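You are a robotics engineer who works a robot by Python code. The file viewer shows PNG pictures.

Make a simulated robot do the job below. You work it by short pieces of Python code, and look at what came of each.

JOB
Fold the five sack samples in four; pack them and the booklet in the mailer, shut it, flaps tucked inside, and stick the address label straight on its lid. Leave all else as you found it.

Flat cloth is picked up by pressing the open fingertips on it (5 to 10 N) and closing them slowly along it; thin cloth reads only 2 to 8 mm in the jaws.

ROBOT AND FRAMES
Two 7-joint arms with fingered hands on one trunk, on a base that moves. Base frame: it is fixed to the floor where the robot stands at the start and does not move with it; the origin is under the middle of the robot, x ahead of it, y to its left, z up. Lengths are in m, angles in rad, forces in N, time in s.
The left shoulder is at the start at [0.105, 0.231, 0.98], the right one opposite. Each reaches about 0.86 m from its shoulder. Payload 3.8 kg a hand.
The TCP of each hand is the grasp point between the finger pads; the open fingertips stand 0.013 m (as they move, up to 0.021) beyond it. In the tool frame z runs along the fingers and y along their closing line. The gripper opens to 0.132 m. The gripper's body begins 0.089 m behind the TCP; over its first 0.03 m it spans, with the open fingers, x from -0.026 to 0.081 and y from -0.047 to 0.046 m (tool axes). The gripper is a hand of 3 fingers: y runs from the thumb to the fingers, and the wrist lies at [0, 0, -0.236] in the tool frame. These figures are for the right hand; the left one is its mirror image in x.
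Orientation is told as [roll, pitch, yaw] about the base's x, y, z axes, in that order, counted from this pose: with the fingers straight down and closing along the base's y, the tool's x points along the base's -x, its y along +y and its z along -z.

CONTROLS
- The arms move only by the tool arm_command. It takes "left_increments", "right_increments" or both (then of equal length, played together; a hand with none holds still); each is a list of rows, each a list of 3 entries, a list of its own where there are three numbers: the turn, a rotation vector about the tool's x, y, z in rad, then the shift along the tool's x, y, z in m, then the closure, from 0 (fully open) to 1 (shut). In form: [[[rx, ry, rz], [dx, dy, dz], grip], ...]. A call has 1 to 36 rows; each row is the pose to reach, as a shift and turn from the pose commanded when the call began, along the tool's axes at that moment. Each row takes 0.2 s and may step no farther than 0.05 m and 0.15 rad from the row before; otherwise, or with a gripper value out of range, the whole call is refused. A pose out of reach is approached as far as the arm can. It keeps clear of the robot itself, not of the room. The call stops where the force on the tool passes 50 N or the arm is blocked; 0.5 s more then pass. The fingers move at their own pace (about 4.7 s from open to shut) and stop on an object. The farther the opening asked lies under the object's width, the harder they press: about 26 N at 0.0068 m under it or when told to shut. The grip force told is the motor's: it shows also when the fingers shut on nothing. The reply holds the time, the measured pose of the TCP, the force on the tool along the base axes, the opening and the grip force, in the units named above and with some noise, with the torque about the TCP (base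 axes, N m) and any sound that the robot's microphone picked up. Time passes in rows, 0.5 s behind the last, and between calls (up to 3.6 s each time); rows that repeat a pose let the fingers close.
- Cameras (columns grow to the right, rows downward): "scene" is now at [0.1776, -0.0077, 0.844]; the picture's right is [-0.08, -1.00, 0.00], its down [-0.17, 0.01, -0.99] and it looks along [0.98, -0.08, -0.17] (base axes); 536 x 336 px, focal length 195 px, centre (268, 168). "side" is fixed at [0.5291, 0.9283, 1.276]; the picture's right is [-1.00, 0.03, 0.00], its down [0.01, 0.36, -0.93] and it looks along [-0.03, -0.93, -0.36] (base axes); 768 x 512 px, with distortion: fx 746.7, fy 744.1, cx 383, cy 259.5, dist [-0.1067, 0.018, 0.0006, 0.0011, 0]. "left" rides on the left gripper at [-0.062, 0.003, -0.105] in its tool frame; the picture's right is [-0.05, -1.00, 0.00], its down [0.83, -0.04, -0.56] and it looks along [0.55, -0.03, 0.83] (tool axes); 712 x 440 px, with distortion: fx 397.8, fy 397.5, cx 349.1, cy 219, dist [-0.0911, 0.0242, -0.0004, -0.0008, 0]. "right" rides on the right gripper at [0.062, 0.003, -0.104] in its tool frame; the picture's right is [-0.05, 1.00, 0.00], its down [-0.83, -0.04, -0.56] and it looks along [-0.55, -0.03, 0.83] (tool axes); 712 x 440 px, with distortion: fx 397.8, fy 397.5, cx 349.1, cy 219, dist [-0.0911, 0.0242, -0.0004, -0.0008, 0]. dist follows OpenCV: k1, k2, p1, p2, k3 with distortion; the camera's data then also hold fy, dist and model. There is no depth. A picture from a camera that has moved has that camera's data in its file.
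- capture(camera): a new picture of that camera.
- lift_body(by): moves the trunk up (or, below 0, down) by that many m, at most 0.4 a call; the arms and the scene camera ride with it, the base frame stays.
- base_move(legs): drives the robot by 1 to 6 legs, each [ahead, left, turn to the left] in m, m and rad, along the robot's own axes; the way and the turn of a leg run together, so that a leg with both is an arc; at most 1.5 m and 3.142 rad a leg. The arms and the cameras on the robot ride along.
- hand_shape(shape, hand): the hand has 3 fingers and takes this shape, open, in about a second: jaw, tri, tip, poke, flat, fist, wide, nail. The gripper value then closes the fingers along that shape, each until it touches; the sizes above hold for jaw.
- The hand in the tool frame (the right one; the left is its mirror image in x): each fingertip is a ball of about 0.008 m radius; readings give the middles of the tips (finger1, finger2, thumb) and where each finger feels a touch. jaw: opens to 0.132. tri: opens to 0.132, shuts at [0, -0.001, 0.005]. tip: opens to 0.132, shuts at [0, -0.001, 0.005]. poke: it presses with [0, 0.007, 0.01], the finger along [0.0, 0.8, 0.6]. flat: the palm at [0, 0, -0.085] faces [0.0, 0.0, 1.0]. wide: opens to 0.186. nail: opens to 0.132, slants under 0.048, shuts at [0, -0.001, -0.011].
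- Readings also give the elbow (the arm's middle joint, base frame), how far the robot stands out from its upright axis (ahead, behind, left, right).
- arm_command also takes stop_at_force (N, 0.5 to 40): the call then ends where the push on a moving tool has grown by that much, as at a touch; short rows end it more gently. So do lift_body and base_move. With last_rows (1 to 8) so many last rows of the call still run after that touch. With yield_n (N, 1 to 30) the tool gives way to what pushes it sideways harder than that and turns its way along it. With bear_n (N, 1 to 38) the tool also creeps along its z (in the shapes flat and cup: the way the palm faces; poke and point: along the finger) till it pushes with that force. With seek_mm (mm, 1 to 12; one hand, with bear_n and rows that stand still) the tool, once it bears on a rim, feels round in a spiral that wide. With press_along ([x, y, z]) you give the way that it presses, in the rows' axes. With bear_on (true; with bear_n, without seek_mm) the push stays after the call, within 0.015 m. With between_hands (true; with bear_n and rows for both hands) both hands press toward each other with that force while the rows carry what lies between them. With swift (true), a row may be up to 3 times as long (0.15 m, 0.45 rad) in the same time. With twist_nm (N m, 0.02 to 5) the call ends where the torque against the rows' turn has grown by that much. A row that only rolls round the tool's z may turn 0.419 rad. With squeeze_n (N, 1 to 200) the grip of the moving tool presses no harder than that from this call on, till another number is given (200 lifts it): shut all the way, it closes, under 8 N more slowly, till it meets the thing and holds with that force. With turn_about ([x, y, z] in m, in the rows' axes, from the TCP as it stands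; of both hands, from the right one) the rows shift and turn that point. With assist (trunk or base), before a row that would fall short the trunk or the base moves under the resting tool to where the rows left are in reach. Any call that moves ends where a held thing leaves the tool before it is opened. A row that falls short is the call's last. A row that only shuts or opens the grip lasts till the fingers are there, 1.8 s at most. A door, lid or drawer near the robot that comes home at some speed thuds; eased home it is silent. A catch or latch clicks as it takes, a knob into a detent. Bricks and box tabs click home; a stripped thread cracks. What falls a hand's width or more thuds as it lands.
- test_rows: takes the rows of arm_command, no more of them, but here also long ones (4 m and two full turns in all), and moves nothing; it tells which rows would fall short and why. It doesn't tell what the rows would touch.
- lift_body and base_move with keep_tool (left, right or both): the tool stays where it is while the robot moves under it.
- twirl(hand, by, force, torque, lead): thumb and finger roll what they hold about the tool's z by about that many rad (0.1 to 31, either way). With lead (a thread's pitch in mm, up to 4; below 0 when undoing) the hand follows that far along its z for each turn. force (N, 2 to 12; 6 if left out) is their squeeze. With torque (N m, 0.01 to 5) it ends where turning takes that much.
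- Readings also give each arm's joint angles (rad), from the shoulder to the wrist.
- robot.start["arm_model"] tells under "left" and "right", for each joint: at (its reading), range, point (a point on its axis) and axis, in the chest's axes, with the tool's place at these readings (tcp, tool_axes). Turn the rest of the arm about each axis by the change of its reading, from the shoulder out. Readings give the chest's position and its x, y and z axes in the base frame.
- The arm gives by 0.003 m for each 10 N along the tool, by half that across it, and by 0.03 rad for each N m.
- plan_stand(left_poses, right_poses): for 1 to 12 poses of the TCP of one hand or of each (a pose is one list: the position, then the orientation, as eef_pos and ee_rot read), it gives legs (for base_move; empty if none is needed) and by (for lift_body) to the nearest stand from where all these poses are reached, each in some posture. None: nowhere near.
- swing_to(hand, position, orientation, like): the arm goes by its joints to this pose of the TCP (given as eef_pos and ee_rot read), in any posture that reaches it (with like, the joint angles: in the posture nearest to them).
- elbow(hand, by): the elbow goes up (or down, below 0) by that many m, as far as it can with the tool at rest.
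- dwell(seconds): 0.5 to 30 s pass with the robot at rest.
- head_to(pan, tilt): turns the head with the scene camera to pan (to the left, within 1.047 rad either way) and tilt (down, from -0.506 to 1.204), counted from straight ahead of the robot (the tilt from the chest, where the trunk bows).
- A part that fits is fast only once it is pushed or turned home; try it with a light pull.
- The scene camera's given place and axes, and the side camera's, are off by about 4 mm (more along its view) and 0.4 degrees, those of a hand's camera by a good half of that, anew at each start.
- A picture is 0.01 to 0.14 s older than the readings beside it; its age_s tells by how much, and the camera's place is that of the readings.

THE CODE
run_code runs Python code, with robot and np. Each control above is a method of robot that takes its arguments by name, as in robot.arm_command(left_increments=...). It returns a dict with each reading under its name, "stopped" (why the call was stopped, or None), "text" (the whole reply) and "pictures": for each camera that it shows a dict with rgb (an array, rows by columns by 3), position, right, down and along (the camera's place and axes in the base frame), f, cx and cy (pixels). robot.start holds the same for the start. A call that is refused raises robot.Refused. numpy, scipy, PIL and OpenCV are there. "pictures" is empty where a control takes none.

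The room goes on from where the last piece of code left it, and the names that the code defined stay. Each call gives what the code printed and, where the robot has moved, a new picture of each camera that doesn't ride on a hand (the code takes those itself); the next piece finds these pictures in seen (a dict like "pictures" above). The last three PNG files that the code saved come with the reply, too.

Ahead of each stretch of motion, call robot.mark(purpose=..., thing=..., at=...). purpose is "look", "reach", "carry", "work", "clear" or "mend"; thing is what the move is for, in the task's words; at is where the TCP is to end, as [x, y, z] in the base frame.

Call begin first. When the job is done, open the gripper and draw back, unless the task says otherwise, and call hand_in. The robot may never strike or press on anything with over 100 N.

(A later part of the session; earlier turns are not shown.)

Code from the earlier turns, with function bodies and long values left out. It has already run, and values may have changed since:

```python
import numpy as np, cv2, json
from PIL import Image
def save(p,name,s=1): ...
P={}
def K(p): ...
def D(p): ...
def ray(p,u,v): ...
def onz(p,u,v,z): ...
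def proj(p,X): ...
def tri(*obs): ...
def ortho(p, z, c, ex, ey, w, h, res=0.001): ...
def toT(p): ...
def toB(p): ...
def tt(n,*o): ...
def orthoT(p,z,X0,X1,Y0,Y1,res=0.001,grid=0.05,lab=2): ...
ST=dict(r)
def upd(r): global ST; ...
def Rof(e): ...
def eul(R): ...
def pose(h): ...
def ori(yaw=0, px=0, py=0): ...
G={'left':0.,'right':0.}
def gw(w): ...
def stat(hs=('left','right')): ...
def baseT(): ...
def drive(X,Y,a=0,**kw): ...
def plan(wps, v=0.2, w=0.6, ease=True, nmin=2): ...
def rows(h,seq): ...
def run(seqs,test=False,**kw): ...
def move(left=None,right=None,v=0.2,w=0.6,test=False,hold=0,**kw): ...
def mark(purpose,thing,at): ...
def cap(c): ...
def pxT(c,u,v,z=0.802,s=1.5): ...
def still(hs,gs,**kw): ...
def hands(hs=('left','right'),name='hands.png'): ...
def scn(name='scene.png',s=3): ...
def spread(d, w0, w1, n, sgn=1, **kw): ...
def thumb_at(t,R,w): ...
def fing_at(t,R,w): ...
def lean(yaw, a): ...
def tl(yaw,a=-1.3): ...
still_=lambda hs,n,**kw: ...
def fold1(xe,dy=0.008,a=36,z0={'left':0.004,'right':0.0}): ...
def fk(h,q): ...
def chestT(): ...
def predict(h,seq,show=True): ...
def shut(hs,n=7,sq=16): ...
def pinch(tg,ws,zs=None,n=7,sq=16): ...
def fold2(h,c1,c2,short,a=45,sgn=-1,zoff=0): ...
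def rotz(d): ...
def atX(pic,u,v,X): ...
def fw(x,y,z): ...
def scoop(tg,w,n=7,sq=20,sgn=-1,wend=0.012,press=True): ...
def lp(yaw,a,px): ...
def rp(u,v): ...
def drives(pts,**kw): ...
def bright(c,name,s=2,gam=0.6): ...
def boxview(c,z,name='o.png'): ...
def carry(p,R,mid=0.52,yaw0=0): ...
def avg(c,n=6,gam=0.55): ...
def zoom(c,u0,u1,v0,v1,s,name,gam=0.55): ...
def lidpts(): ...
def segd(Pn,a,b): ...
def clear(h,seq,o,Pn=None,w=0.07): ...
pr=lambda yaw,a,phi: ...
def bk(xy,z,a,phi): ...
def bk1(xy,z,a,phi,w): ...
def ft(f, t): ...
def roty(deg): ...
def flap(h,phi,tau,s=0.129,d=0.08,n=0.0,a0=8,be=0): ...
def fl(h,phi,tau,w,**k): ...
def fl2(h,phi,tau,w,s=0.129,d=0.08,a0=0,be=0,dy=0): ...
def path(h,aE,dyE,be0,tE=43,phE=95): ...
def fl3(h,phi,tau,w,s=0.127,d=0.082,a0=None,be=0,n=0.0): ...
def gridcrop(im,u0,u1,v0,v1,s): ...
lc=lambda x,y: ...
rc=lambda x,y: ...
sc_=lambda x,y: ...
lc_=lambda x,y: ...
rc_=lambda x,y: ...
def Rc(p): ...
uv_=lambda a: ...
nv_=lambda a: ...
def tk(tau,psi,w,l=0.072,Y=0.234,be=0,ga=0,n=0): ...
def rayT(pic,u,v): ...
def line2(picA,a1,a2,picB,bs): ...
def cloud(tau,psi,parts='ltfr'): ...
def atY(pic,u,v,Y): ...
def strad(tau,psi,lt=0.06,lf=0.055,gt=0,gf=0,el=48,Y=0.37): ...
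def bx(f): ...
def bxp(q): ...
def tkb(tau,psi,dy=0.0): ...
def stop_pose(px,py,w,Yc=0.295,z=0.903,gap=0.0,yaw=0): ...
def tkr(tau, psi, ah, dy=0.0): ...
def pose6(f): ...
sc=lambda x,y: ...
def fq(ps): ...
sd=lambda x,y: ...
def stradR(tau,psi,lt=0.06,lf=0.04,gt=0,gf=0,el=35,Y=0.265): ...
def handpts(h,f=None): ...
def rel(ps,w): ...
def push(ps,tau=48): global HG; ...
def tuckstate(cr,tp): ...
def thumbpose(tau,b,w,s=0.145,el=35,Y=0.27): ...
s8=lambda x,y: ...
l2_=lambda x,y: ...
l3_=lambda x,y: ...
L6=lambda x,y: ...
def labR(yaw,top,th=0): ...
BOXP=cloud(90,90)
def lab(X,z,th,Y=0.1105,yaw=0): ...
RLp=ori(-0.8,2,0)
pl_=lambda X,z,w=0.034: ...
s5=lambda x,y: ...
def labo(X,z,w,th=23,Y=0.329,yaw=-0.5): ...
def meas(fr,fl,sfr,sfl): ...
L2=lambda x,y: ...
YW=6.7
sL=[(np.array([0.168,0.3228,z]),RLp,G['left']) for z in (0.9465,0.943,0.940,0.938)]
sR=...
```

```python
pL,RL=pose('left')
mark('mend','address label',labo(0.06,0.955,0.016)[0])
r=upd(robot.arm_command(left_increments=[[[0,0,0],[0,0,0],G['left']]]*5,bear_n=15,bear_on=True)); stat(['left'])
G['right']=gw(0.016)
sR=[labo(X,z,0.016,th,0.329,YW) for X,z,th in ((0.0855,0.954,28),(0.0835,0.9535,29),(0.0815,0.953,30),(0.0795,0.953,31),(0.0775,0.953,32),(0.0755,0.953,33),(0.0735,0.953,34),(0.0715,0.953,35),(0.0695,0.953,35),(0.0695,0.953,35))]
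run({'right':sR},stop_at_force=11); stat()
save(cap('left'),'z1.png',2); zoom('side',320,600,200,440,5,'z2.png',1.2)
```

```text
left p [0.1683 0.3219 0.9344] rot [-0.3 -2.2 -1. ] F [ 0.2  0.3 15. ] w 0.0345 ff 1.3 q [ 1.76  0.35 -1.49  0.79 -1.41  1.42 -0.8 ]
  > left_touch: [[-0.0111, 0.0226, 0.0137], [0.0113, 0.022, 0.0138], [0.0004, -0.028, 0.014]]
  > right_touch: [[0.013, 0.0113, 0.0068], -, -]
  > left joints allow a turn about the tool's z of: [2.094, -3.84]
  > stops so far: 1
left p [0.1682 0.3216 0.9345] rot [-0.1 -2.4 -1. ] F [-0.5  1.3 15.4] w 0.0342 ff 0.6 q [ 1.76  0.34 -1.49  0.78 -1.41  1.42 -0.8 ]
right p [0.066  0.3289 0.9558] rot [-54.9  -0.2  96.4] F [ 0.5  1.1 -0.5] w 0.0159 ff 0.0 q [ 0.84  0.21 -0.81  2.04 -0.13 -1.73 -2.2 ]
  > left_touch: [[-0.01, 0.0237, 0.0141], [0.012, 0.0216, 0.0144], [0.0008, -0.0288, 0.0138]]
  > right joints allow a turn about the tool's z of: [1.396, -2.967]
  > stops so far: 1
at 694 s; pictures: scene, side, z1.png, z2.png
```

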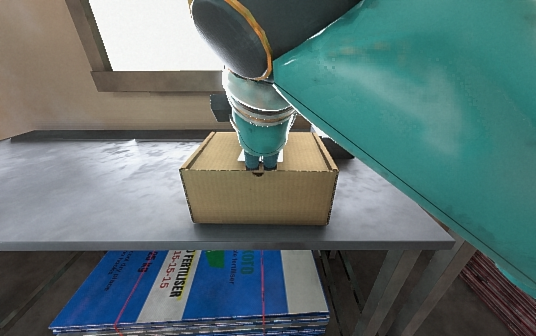

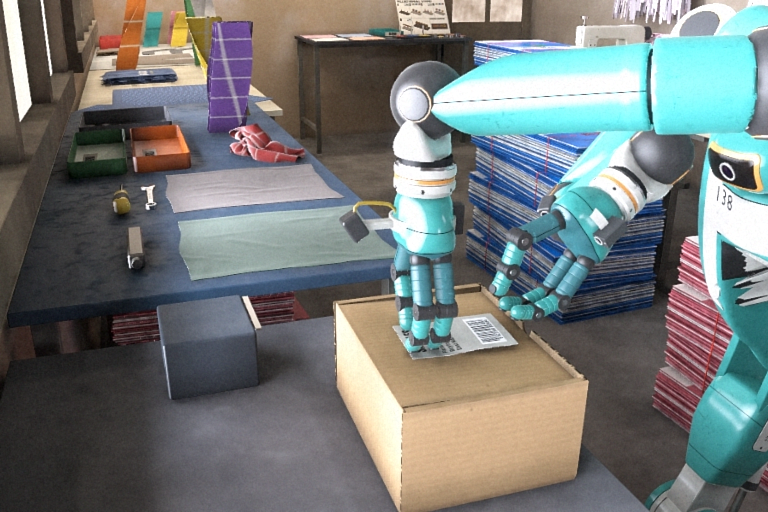

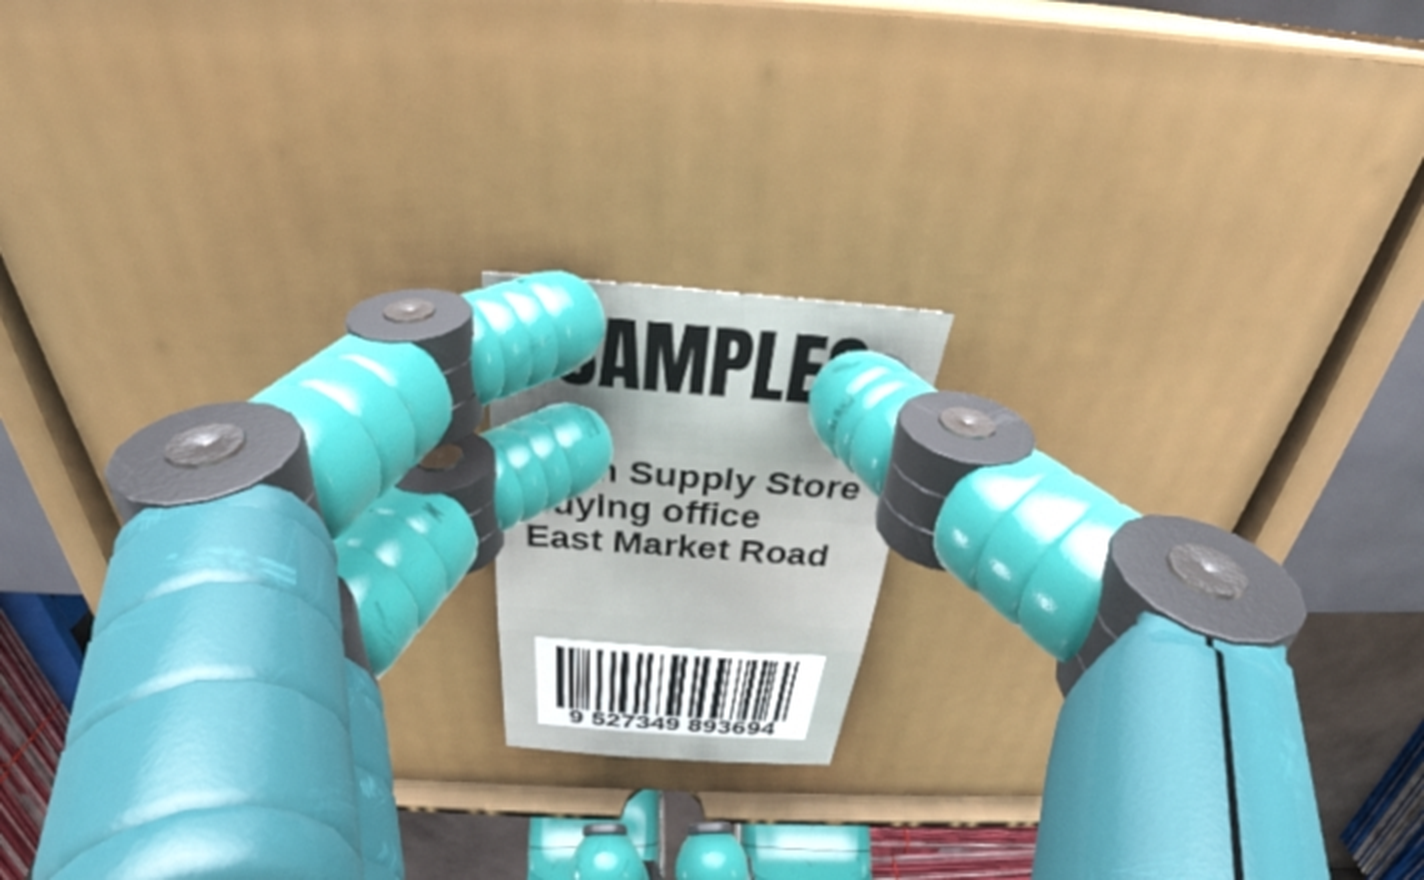

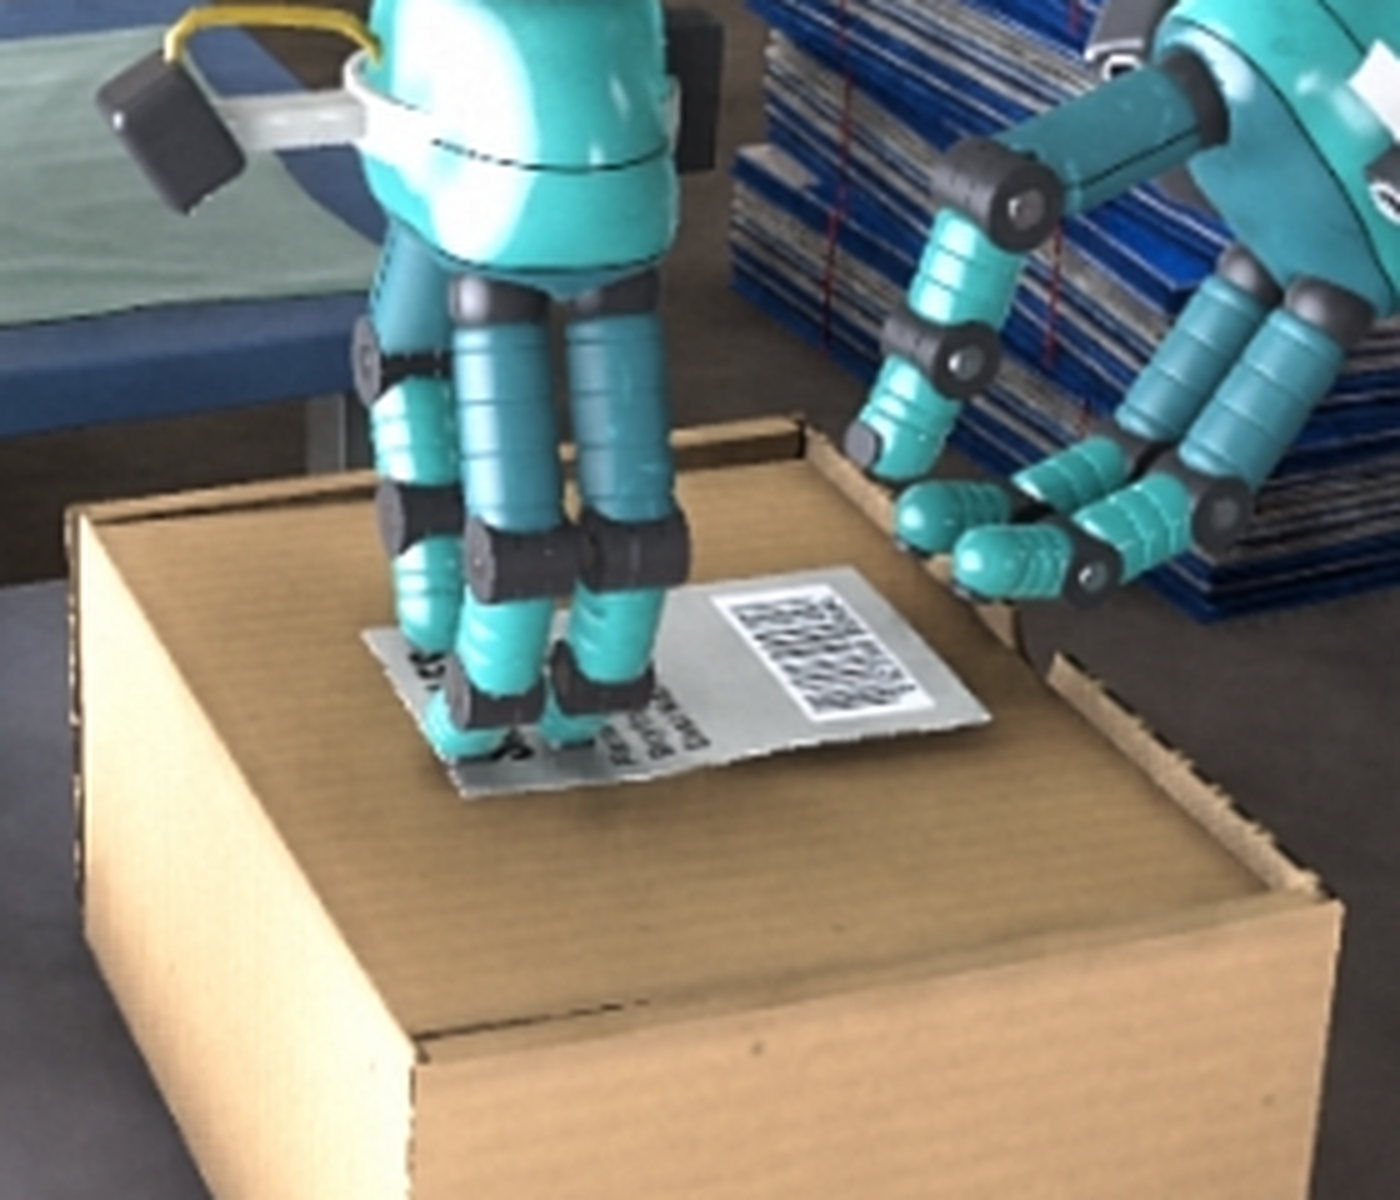

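```python
pl=P['left']; L2=lambda x,y:(pl,x/2-0.25,y/2-0.25)
print([pxT(*L2(*q),z,1) for q,z in (((482,271),0.918),((953,315),0.918),((507,745),0.919),((830,765),0.919))])
pR,RR=pose('right'); Rr=rotz(10)@labR(0,'t',30)
wr=[(pR+[-0.008,-0.03,0.02],RR,gw(0.025)),(np.array([0.05,0.19,1.01]),Rr,gw(0.07)),(np.array([0.04,0.07,1.03]),Rr,0.0)]
s=plan({'right':wr},[0.08,0.14,0.12],0.5); o=predict('right',s['right'],False); print(o[-1][:3],clear('right',s['right'],o,BOXP).min(0).round(3))
r=run(s,test=True)
```

```text
[array([0.1815, 0.357 , 0.918 ]), array([0.1765, 0.2789, 0.918 ]), array([0.0635, 0.3639, 0.919 ]), array([0.0583, 0.2852, 0.919 ])]
(array([ 0.4034,  0.86  , -0.0984,  2.5091,  0.5023, -1.4403, -2.4591]), array([-0.3023, -0.166 ,  0.9765]), array([-0.1616,  0.0345,  1.1481])) [0.183 0.106 0.086 0.097 0.015 0.   ]
every row is in reach
right fingertips at the last pose, as now bent (base frame): [[0.426, -0.054, 1.014], [0.415, -0.032, 1.014], [0.434, -0.036, 1.043]]
at 694 s; pictures: scene, side
```

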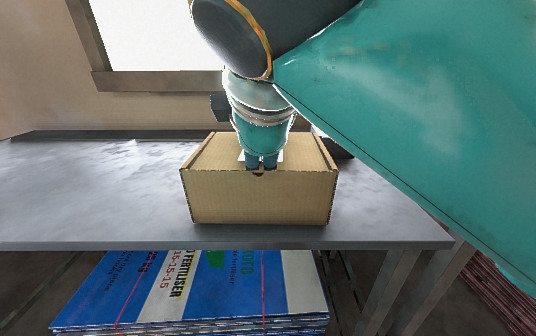

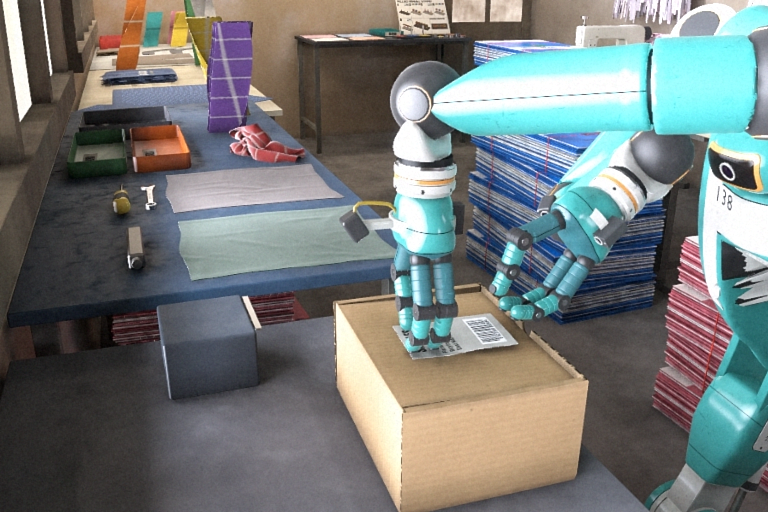

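```python
ps_=P['side']; s5=lambda x,y:(ps_,320+x/5-0.4,200+y/5-0.4)
ang=lambda a,b:np.degrees(np.arctan2((a-b)[1],(a-b)[0]))
c4=[pxT(*s5(*q),z,1) for q,z in (((360,632),0.916),((463,798),0.916),((992,718),0.917),((853,568),0.917))]; print(c4)
print('side label: far',ang(c4[1],c4[0])-90,'near',ang(c4[2],c4[3])-90,'left',ang(c4[1],c4[2]),'right',ang(c4[0],c4[3]))
b4=[pxT(*s5(*q),0.915,1) for q in ((68,510),(415,1063),(1340,903),(800,413))]; print(b4)
print('side box: back',ang(b4[1],b4[0])-90,'front',ang(b4[2],b4[3])-90,'left',ang(b4[1],b4[2]),'right',ang(b4[0],b4[3]))
im=orthoT(cap('left'),0.918,0.02,0.25,0.18,0.46,res=0.0003,grid=0); Image.fromarray(im).save('z1.png'); print(im.shape)
```

```text
[array([0.1827, 0.2805, 0.916 ]), array([0.1879, 0.3574, 0.916 ]), array([0.0729, 0.3625, 0.917 ]), array([0.0678, 0.2873, 0.917 ])]
side label: far -3.8170225165769125 near -3.8364812763195744 left -2.5532929000407543 right -3.4045053005949777
[array([0.2256, 0.1962, 0.915 ]), array([0.2292, 0.4431, 0.915 ]), array([0.0443, 0.4488, 0.915 ]), array([0.0382, 0.1977, 0.915 ])]
side box: back -0.8349461460902745 front -1.3831683477939123 left -1.7497090068070869 right -0.4756932582589656
(766, 933, 3)
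at 694 s; pictures: z1.png
```

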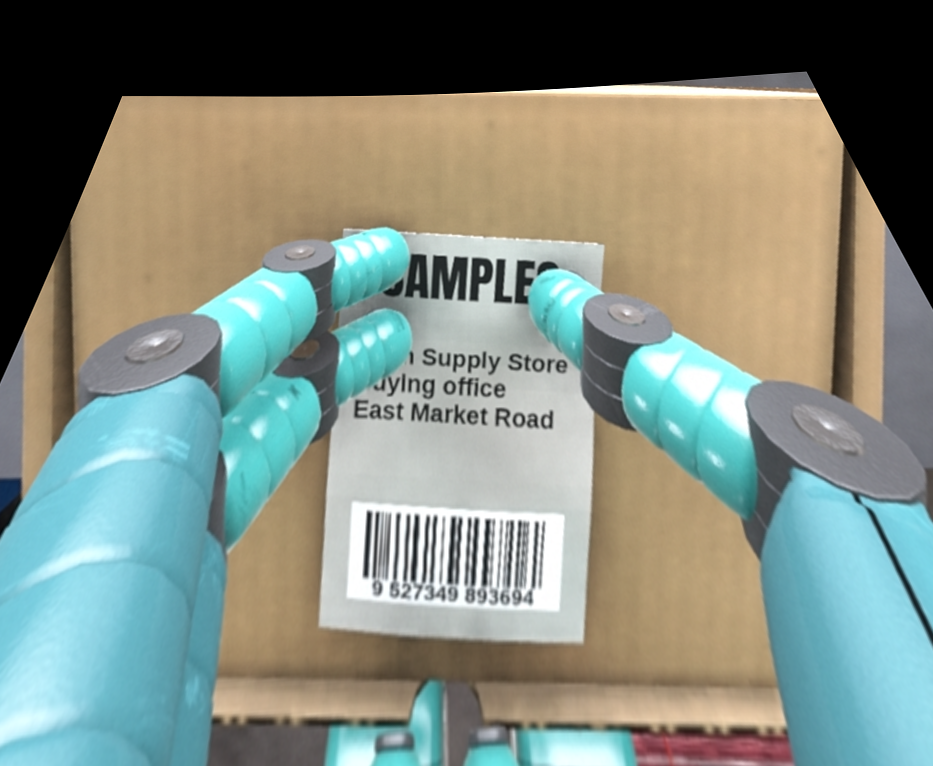

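```python
mark('clear','address label',wr[-1][0])
run(s); stat()
pL,RL=pose('left')
xs=np.r_[0.167,np.linspace(0.162,0.080,14),0.078,0.078,0.078]
seq=[(np.array([x,0.3205+(0.168-x)*0.05,pL[2]-(0.168-x)*0.03]),RLp,G['left']) for x in xs]
```

```text
left p [0.1682 0.3217 0.9345] rot [-0.1 -2.4 -1. ] F [-0.2  0.1 15.3] w 0.0342 ff 0.5 q [ 1.76  0.34 -1.49  0.78 -1.41  1.42 -0.8 ]
right p [0.0406 0.071  1.0311] rot [-60.4   0.3 100.1] F [ 1.2  1.4 -0.4] w 0.1257 ff 0.0 q [ 0.4   0.76 -0.06  2.51  0.48 -1.49 -2.55]
  > left_touch: [[-0.0103, 0.0226, 0.0136], [0.0124, 0.0227, 0.0139], [0.0014, -0.0285, 0.0141]]
  > right joints allow a turn about the tool's z of: [6.283, -0.698]
  > stops so far: 1
at 697 s; pictures: scene, side
```

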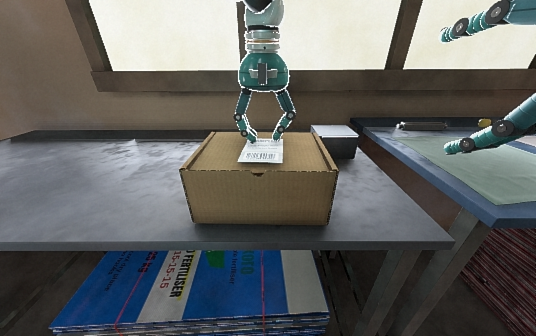

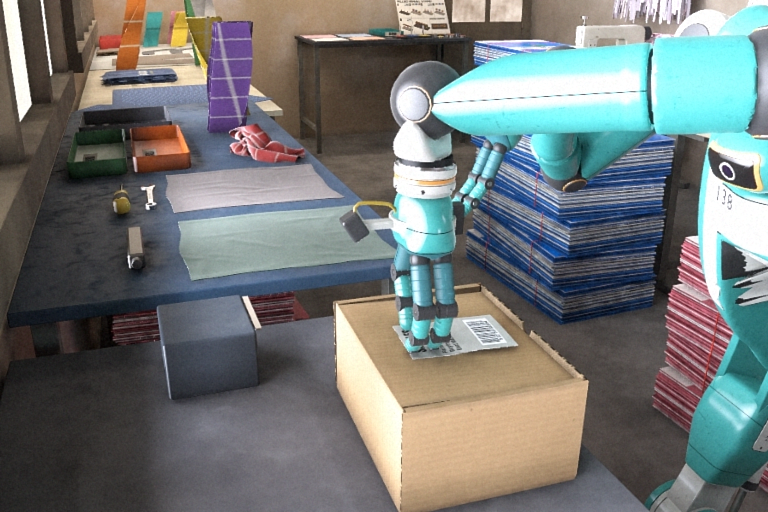

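```python
def stroke(xs,n,**kw):
    pL,RL=pose('left')
    seq=[(np.array([x,0.3205+(0.168-x)*0.05,pL[2]-(pL[0]-x)*0.03]),RLp,G['left']) for x in xs]
    return run({'left':seq},bear_n=n,**kw)
mark('work','address label',[0.078,0.325,0.931])
stroke([0.168,0.168,0.168,0.166,0.161,0.155,0.149,0.143,0.137,0.132,0.130],7); stat(['left'])
im=orthoT(cap('left'),0.918,0.02,0.25,0.18,0.46,res=0.0003,grid=0); Image.fromarray(im).save('z1.png'); zoom('side',320,600,200,440,5,'z2.png',1.2)
```

```text
left p [0.1322 0.3228 0.9334] rot [ 0.2 -2.1 -0.8] F [ 3.6 -0.3  6.8] w 0.0333 ff 0.8 q [ 1.76  0.46 -1.5   1.08 -1.43  1.39 -0.62]
  > left_touch: [[-0.0129, 0.0226, 0.0145], [0.01, 0.0231, 0.0144], [-0.0026, -0.028, 0.0138]]
  > left joints allow a turn about the tool's z of: [2.269, -3.665]
  > stops so far: 1
at 699 s; pictures: scene, side, z1.png, z2.png
```

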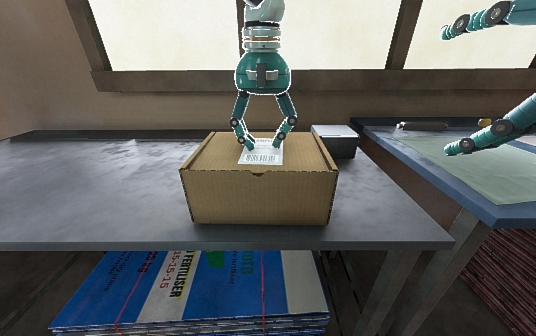

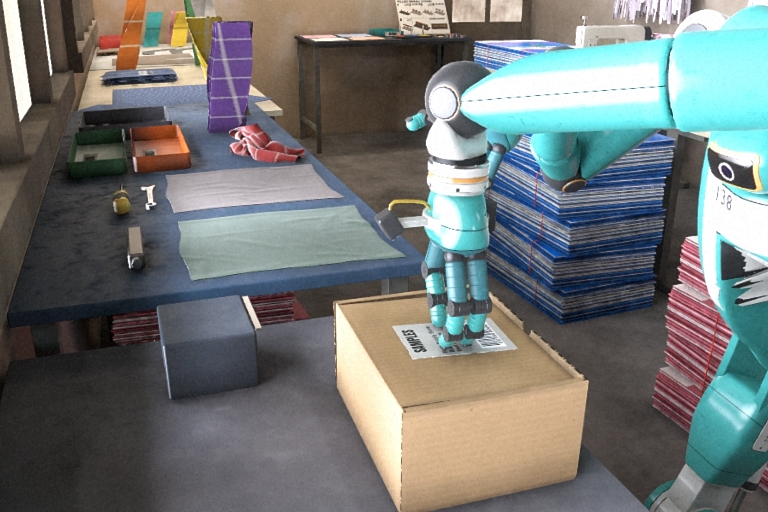

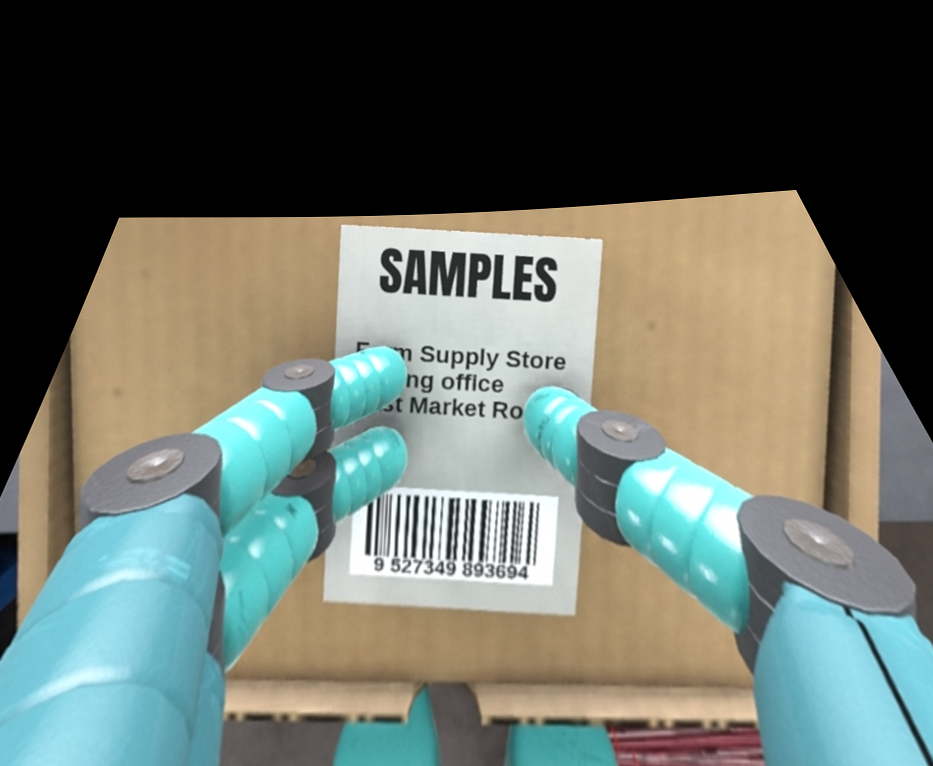

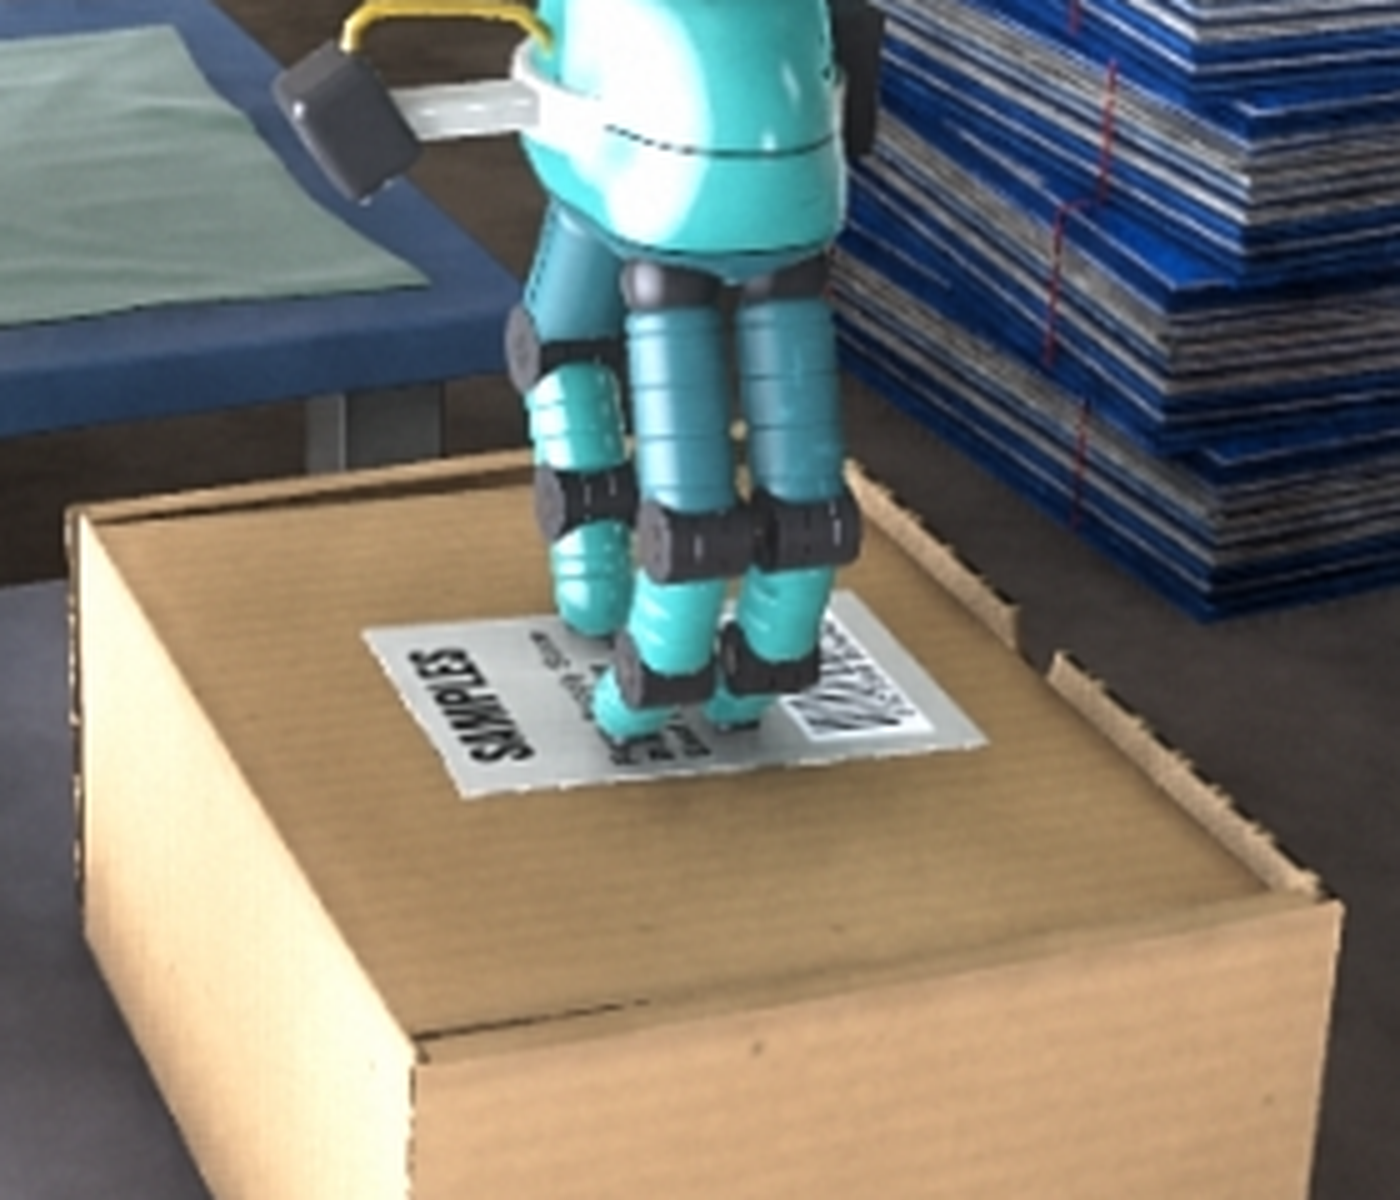

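```python
stroke(list(np.linspace(0.127,0.082,9))+[0.081,0.081],10); stat(['left'])
pL,RL=pose('left')
seq=[(np.array([pL[0]+0.002*i,pL[1],pL[2]]),RLp,gw(w)) for i,w in enumerate((0.029,0.024,0.019,0.014,0.010,0.010))]
run({'left':seq},bear_n=10); stat(['left'])
zoom('side',320,600,200,440,5,'z2.png',1.2)
```

```text
left p [0.0807 0.3245 0.9311] rot [ 0.1 -1.7 -0.7] F [ 4.4 -0.4  9.6] w 0.0333 ff 0.2 q [ 1.76  0.56 -1.51  1.38 -1.46  1.36 -0.42]
  > left_touch: [[-0.0153, 0.0217, 0.0146], [0.0086, 0.0221, 0.0145], [-0.0039, -0.0285, 0.0144]]
  > left joints allow a turn about the tool's z of: [2.443, -3.491]
  > stops so far: 1
left p [0.0875 0.3241 0.9295] rot [-0.4 -1.8 -0.8] F [-2.9  1.6 10.3] w 0.0225 ff 6.0 q [ 1.75  0.56 -1.51  1.34 -1.45  1.36 -0.45]
  > left_touch: [[-0.0144, 0.0116, 0.012], [0.0079, 0.0136, 0.0117], [-0.0037, -0.0156, 0.0119]]
  > left joints allow a turn about the tool's z of: [2.443, -3.491]
  > stops so far: 1
at 703 s; pictures: scene, side, z2.png
```

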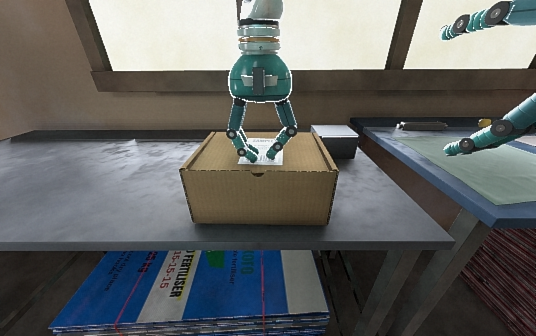

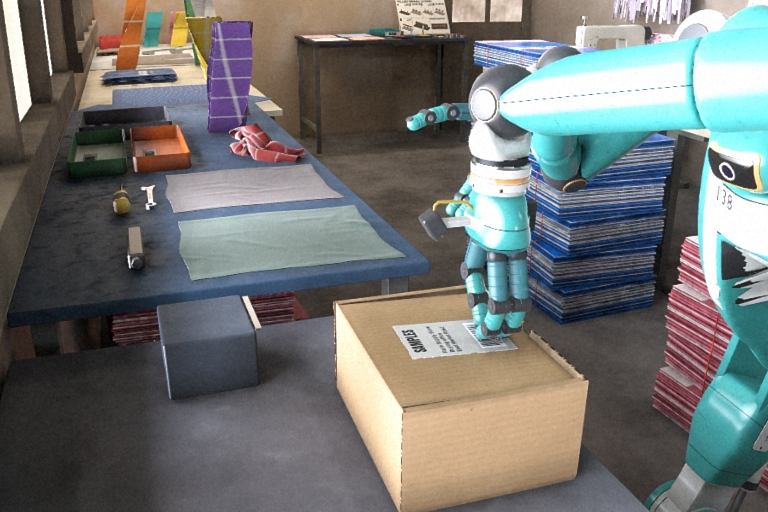

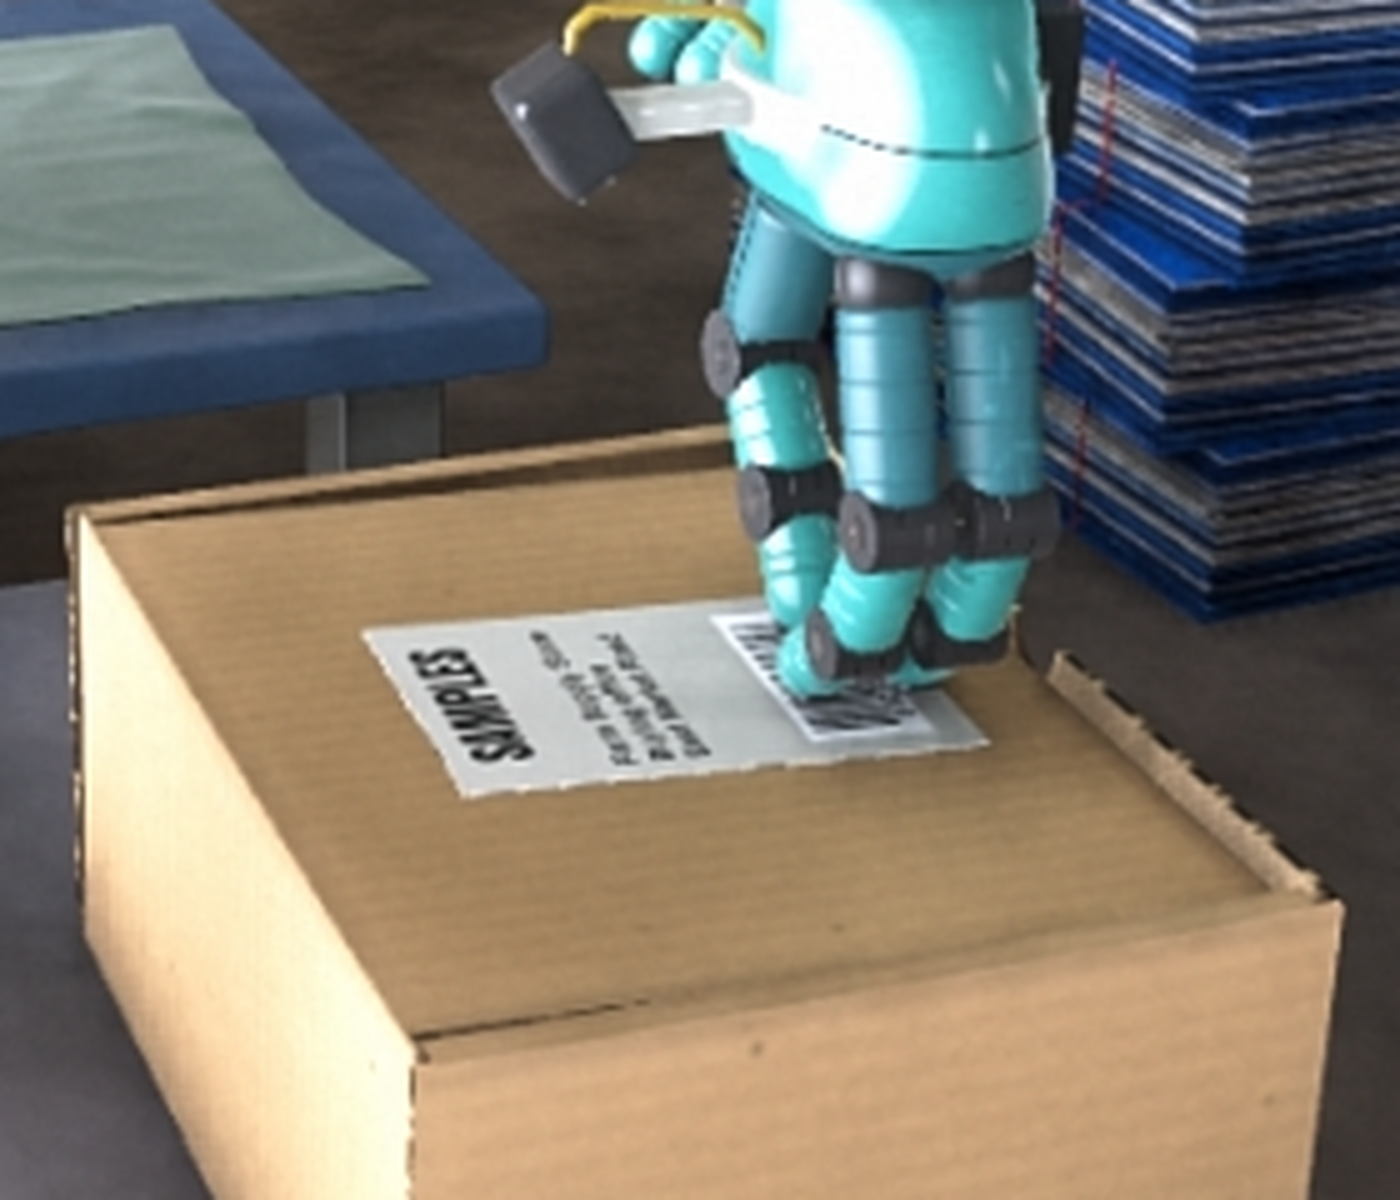

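```python
G['left']=gw(0.021)
mark('work','address label',[0.166,0.3205,0.932])
stroke(list(np.linspace(0.092,0.164,12))+[0.166,0.166],10); stat(['left'])
zoom('side',320,600,200,440,5,'z2.png',1.2)
```

```text
left p [0.1657 0.3201 0.934 ] rot [ 0.2 -1.8 -1. ] F [-3.5  0.   9.6] w 0.0198 ff 1.1 q [ 1.76  0.33 -1.49  0.77 -1.42  1.43 -0.8 ]
  > left_touch: [[-0.0138, 0.0146, 0.0127], [0.0087, 0.0138, 0.0142], [-0.0035, -0.0187, 0.0127]]
  > left joints allow a turn about the tool's z of: [2.094, -3.84]
  > stops so far: 1
at 706 s; pictures: scene, side, z2.png
```

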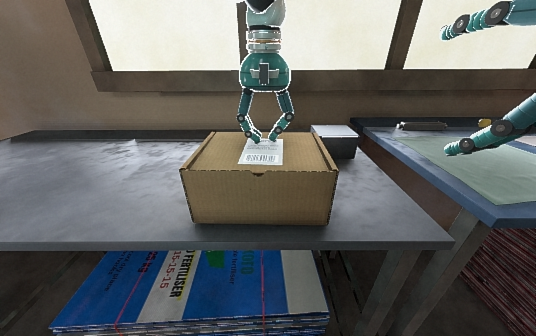

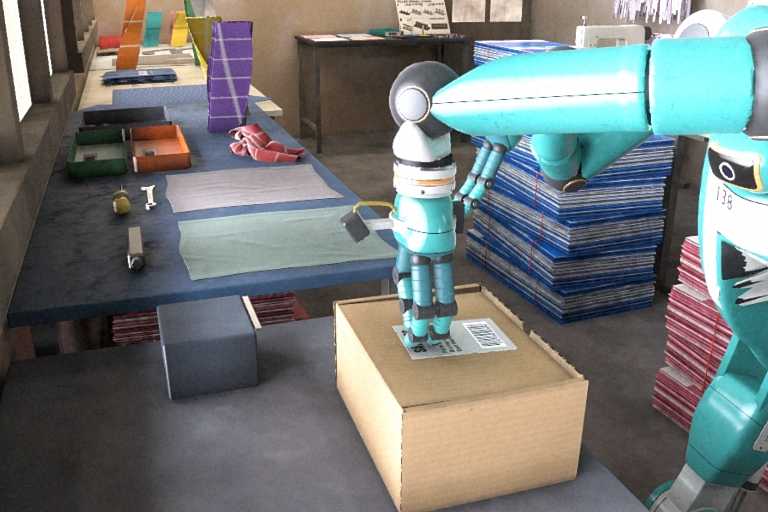

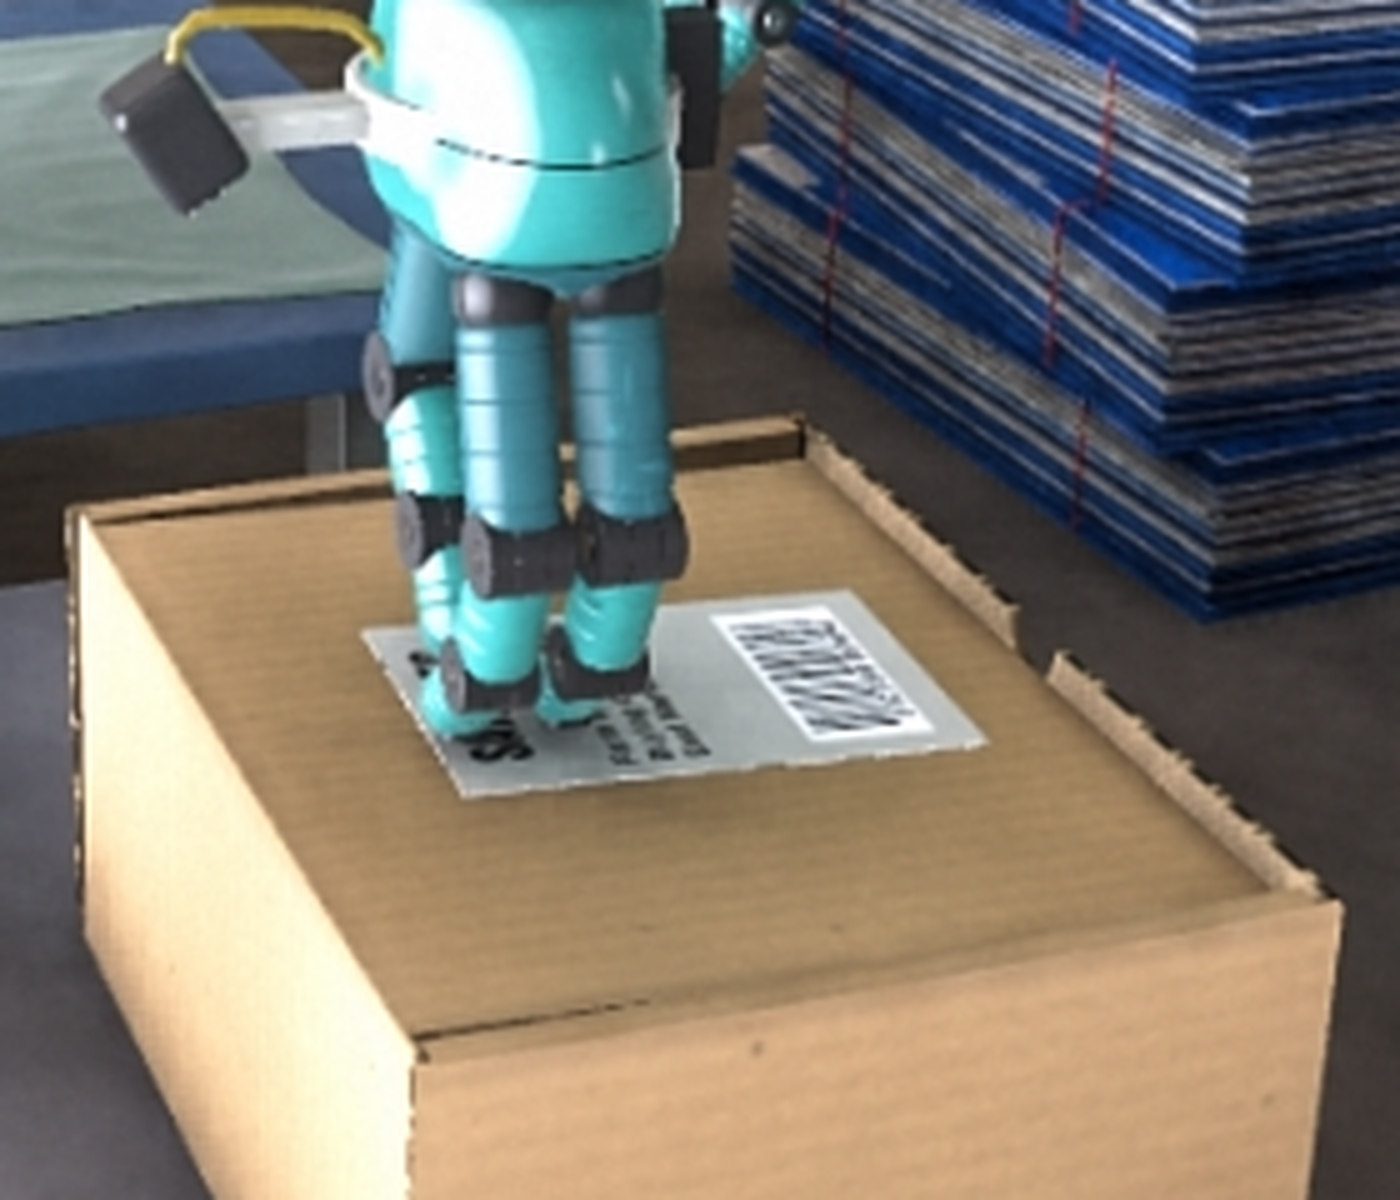

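```python
pL,RL=pose('left')
mark('clear','address label',[0.03,0.53,1.06])
move(left=[(pL+[0,0,0.012],RL,G['left']),(np.array([0.165,0.325,0.99]),RL,gw(0.06)),(np.array([0.16,0.335,1.04]),RL,gw(0.11))],v=[0.03,0.08,0.08],w=0.4); stat(['left'])
pl=cap('left'); im=orthoT(pl,0.917,0.01,0.25,0.17,0.47,res=0.0003,grid=0); Image.fromarray(im).save('z1.png'); zoom('side',320,600,240,512,5,'z2.png',1.2)
```

```text
left p [0.1612 0.3361 1.0345] rot [ 0.2 -1.8 -1. ] F [ 0.8 -0.2 -0.9] w 0.1083 ff 0.0 q [ 1.89  0.44 -1.43  0.85 -1.36  1.58 -0.79]
  > left joints allow a turn about the tool's z of: [2.094, -3.84]
  > stops so far: 1
at 709 s; pictures: scene, side, z1.png, z2.png
```

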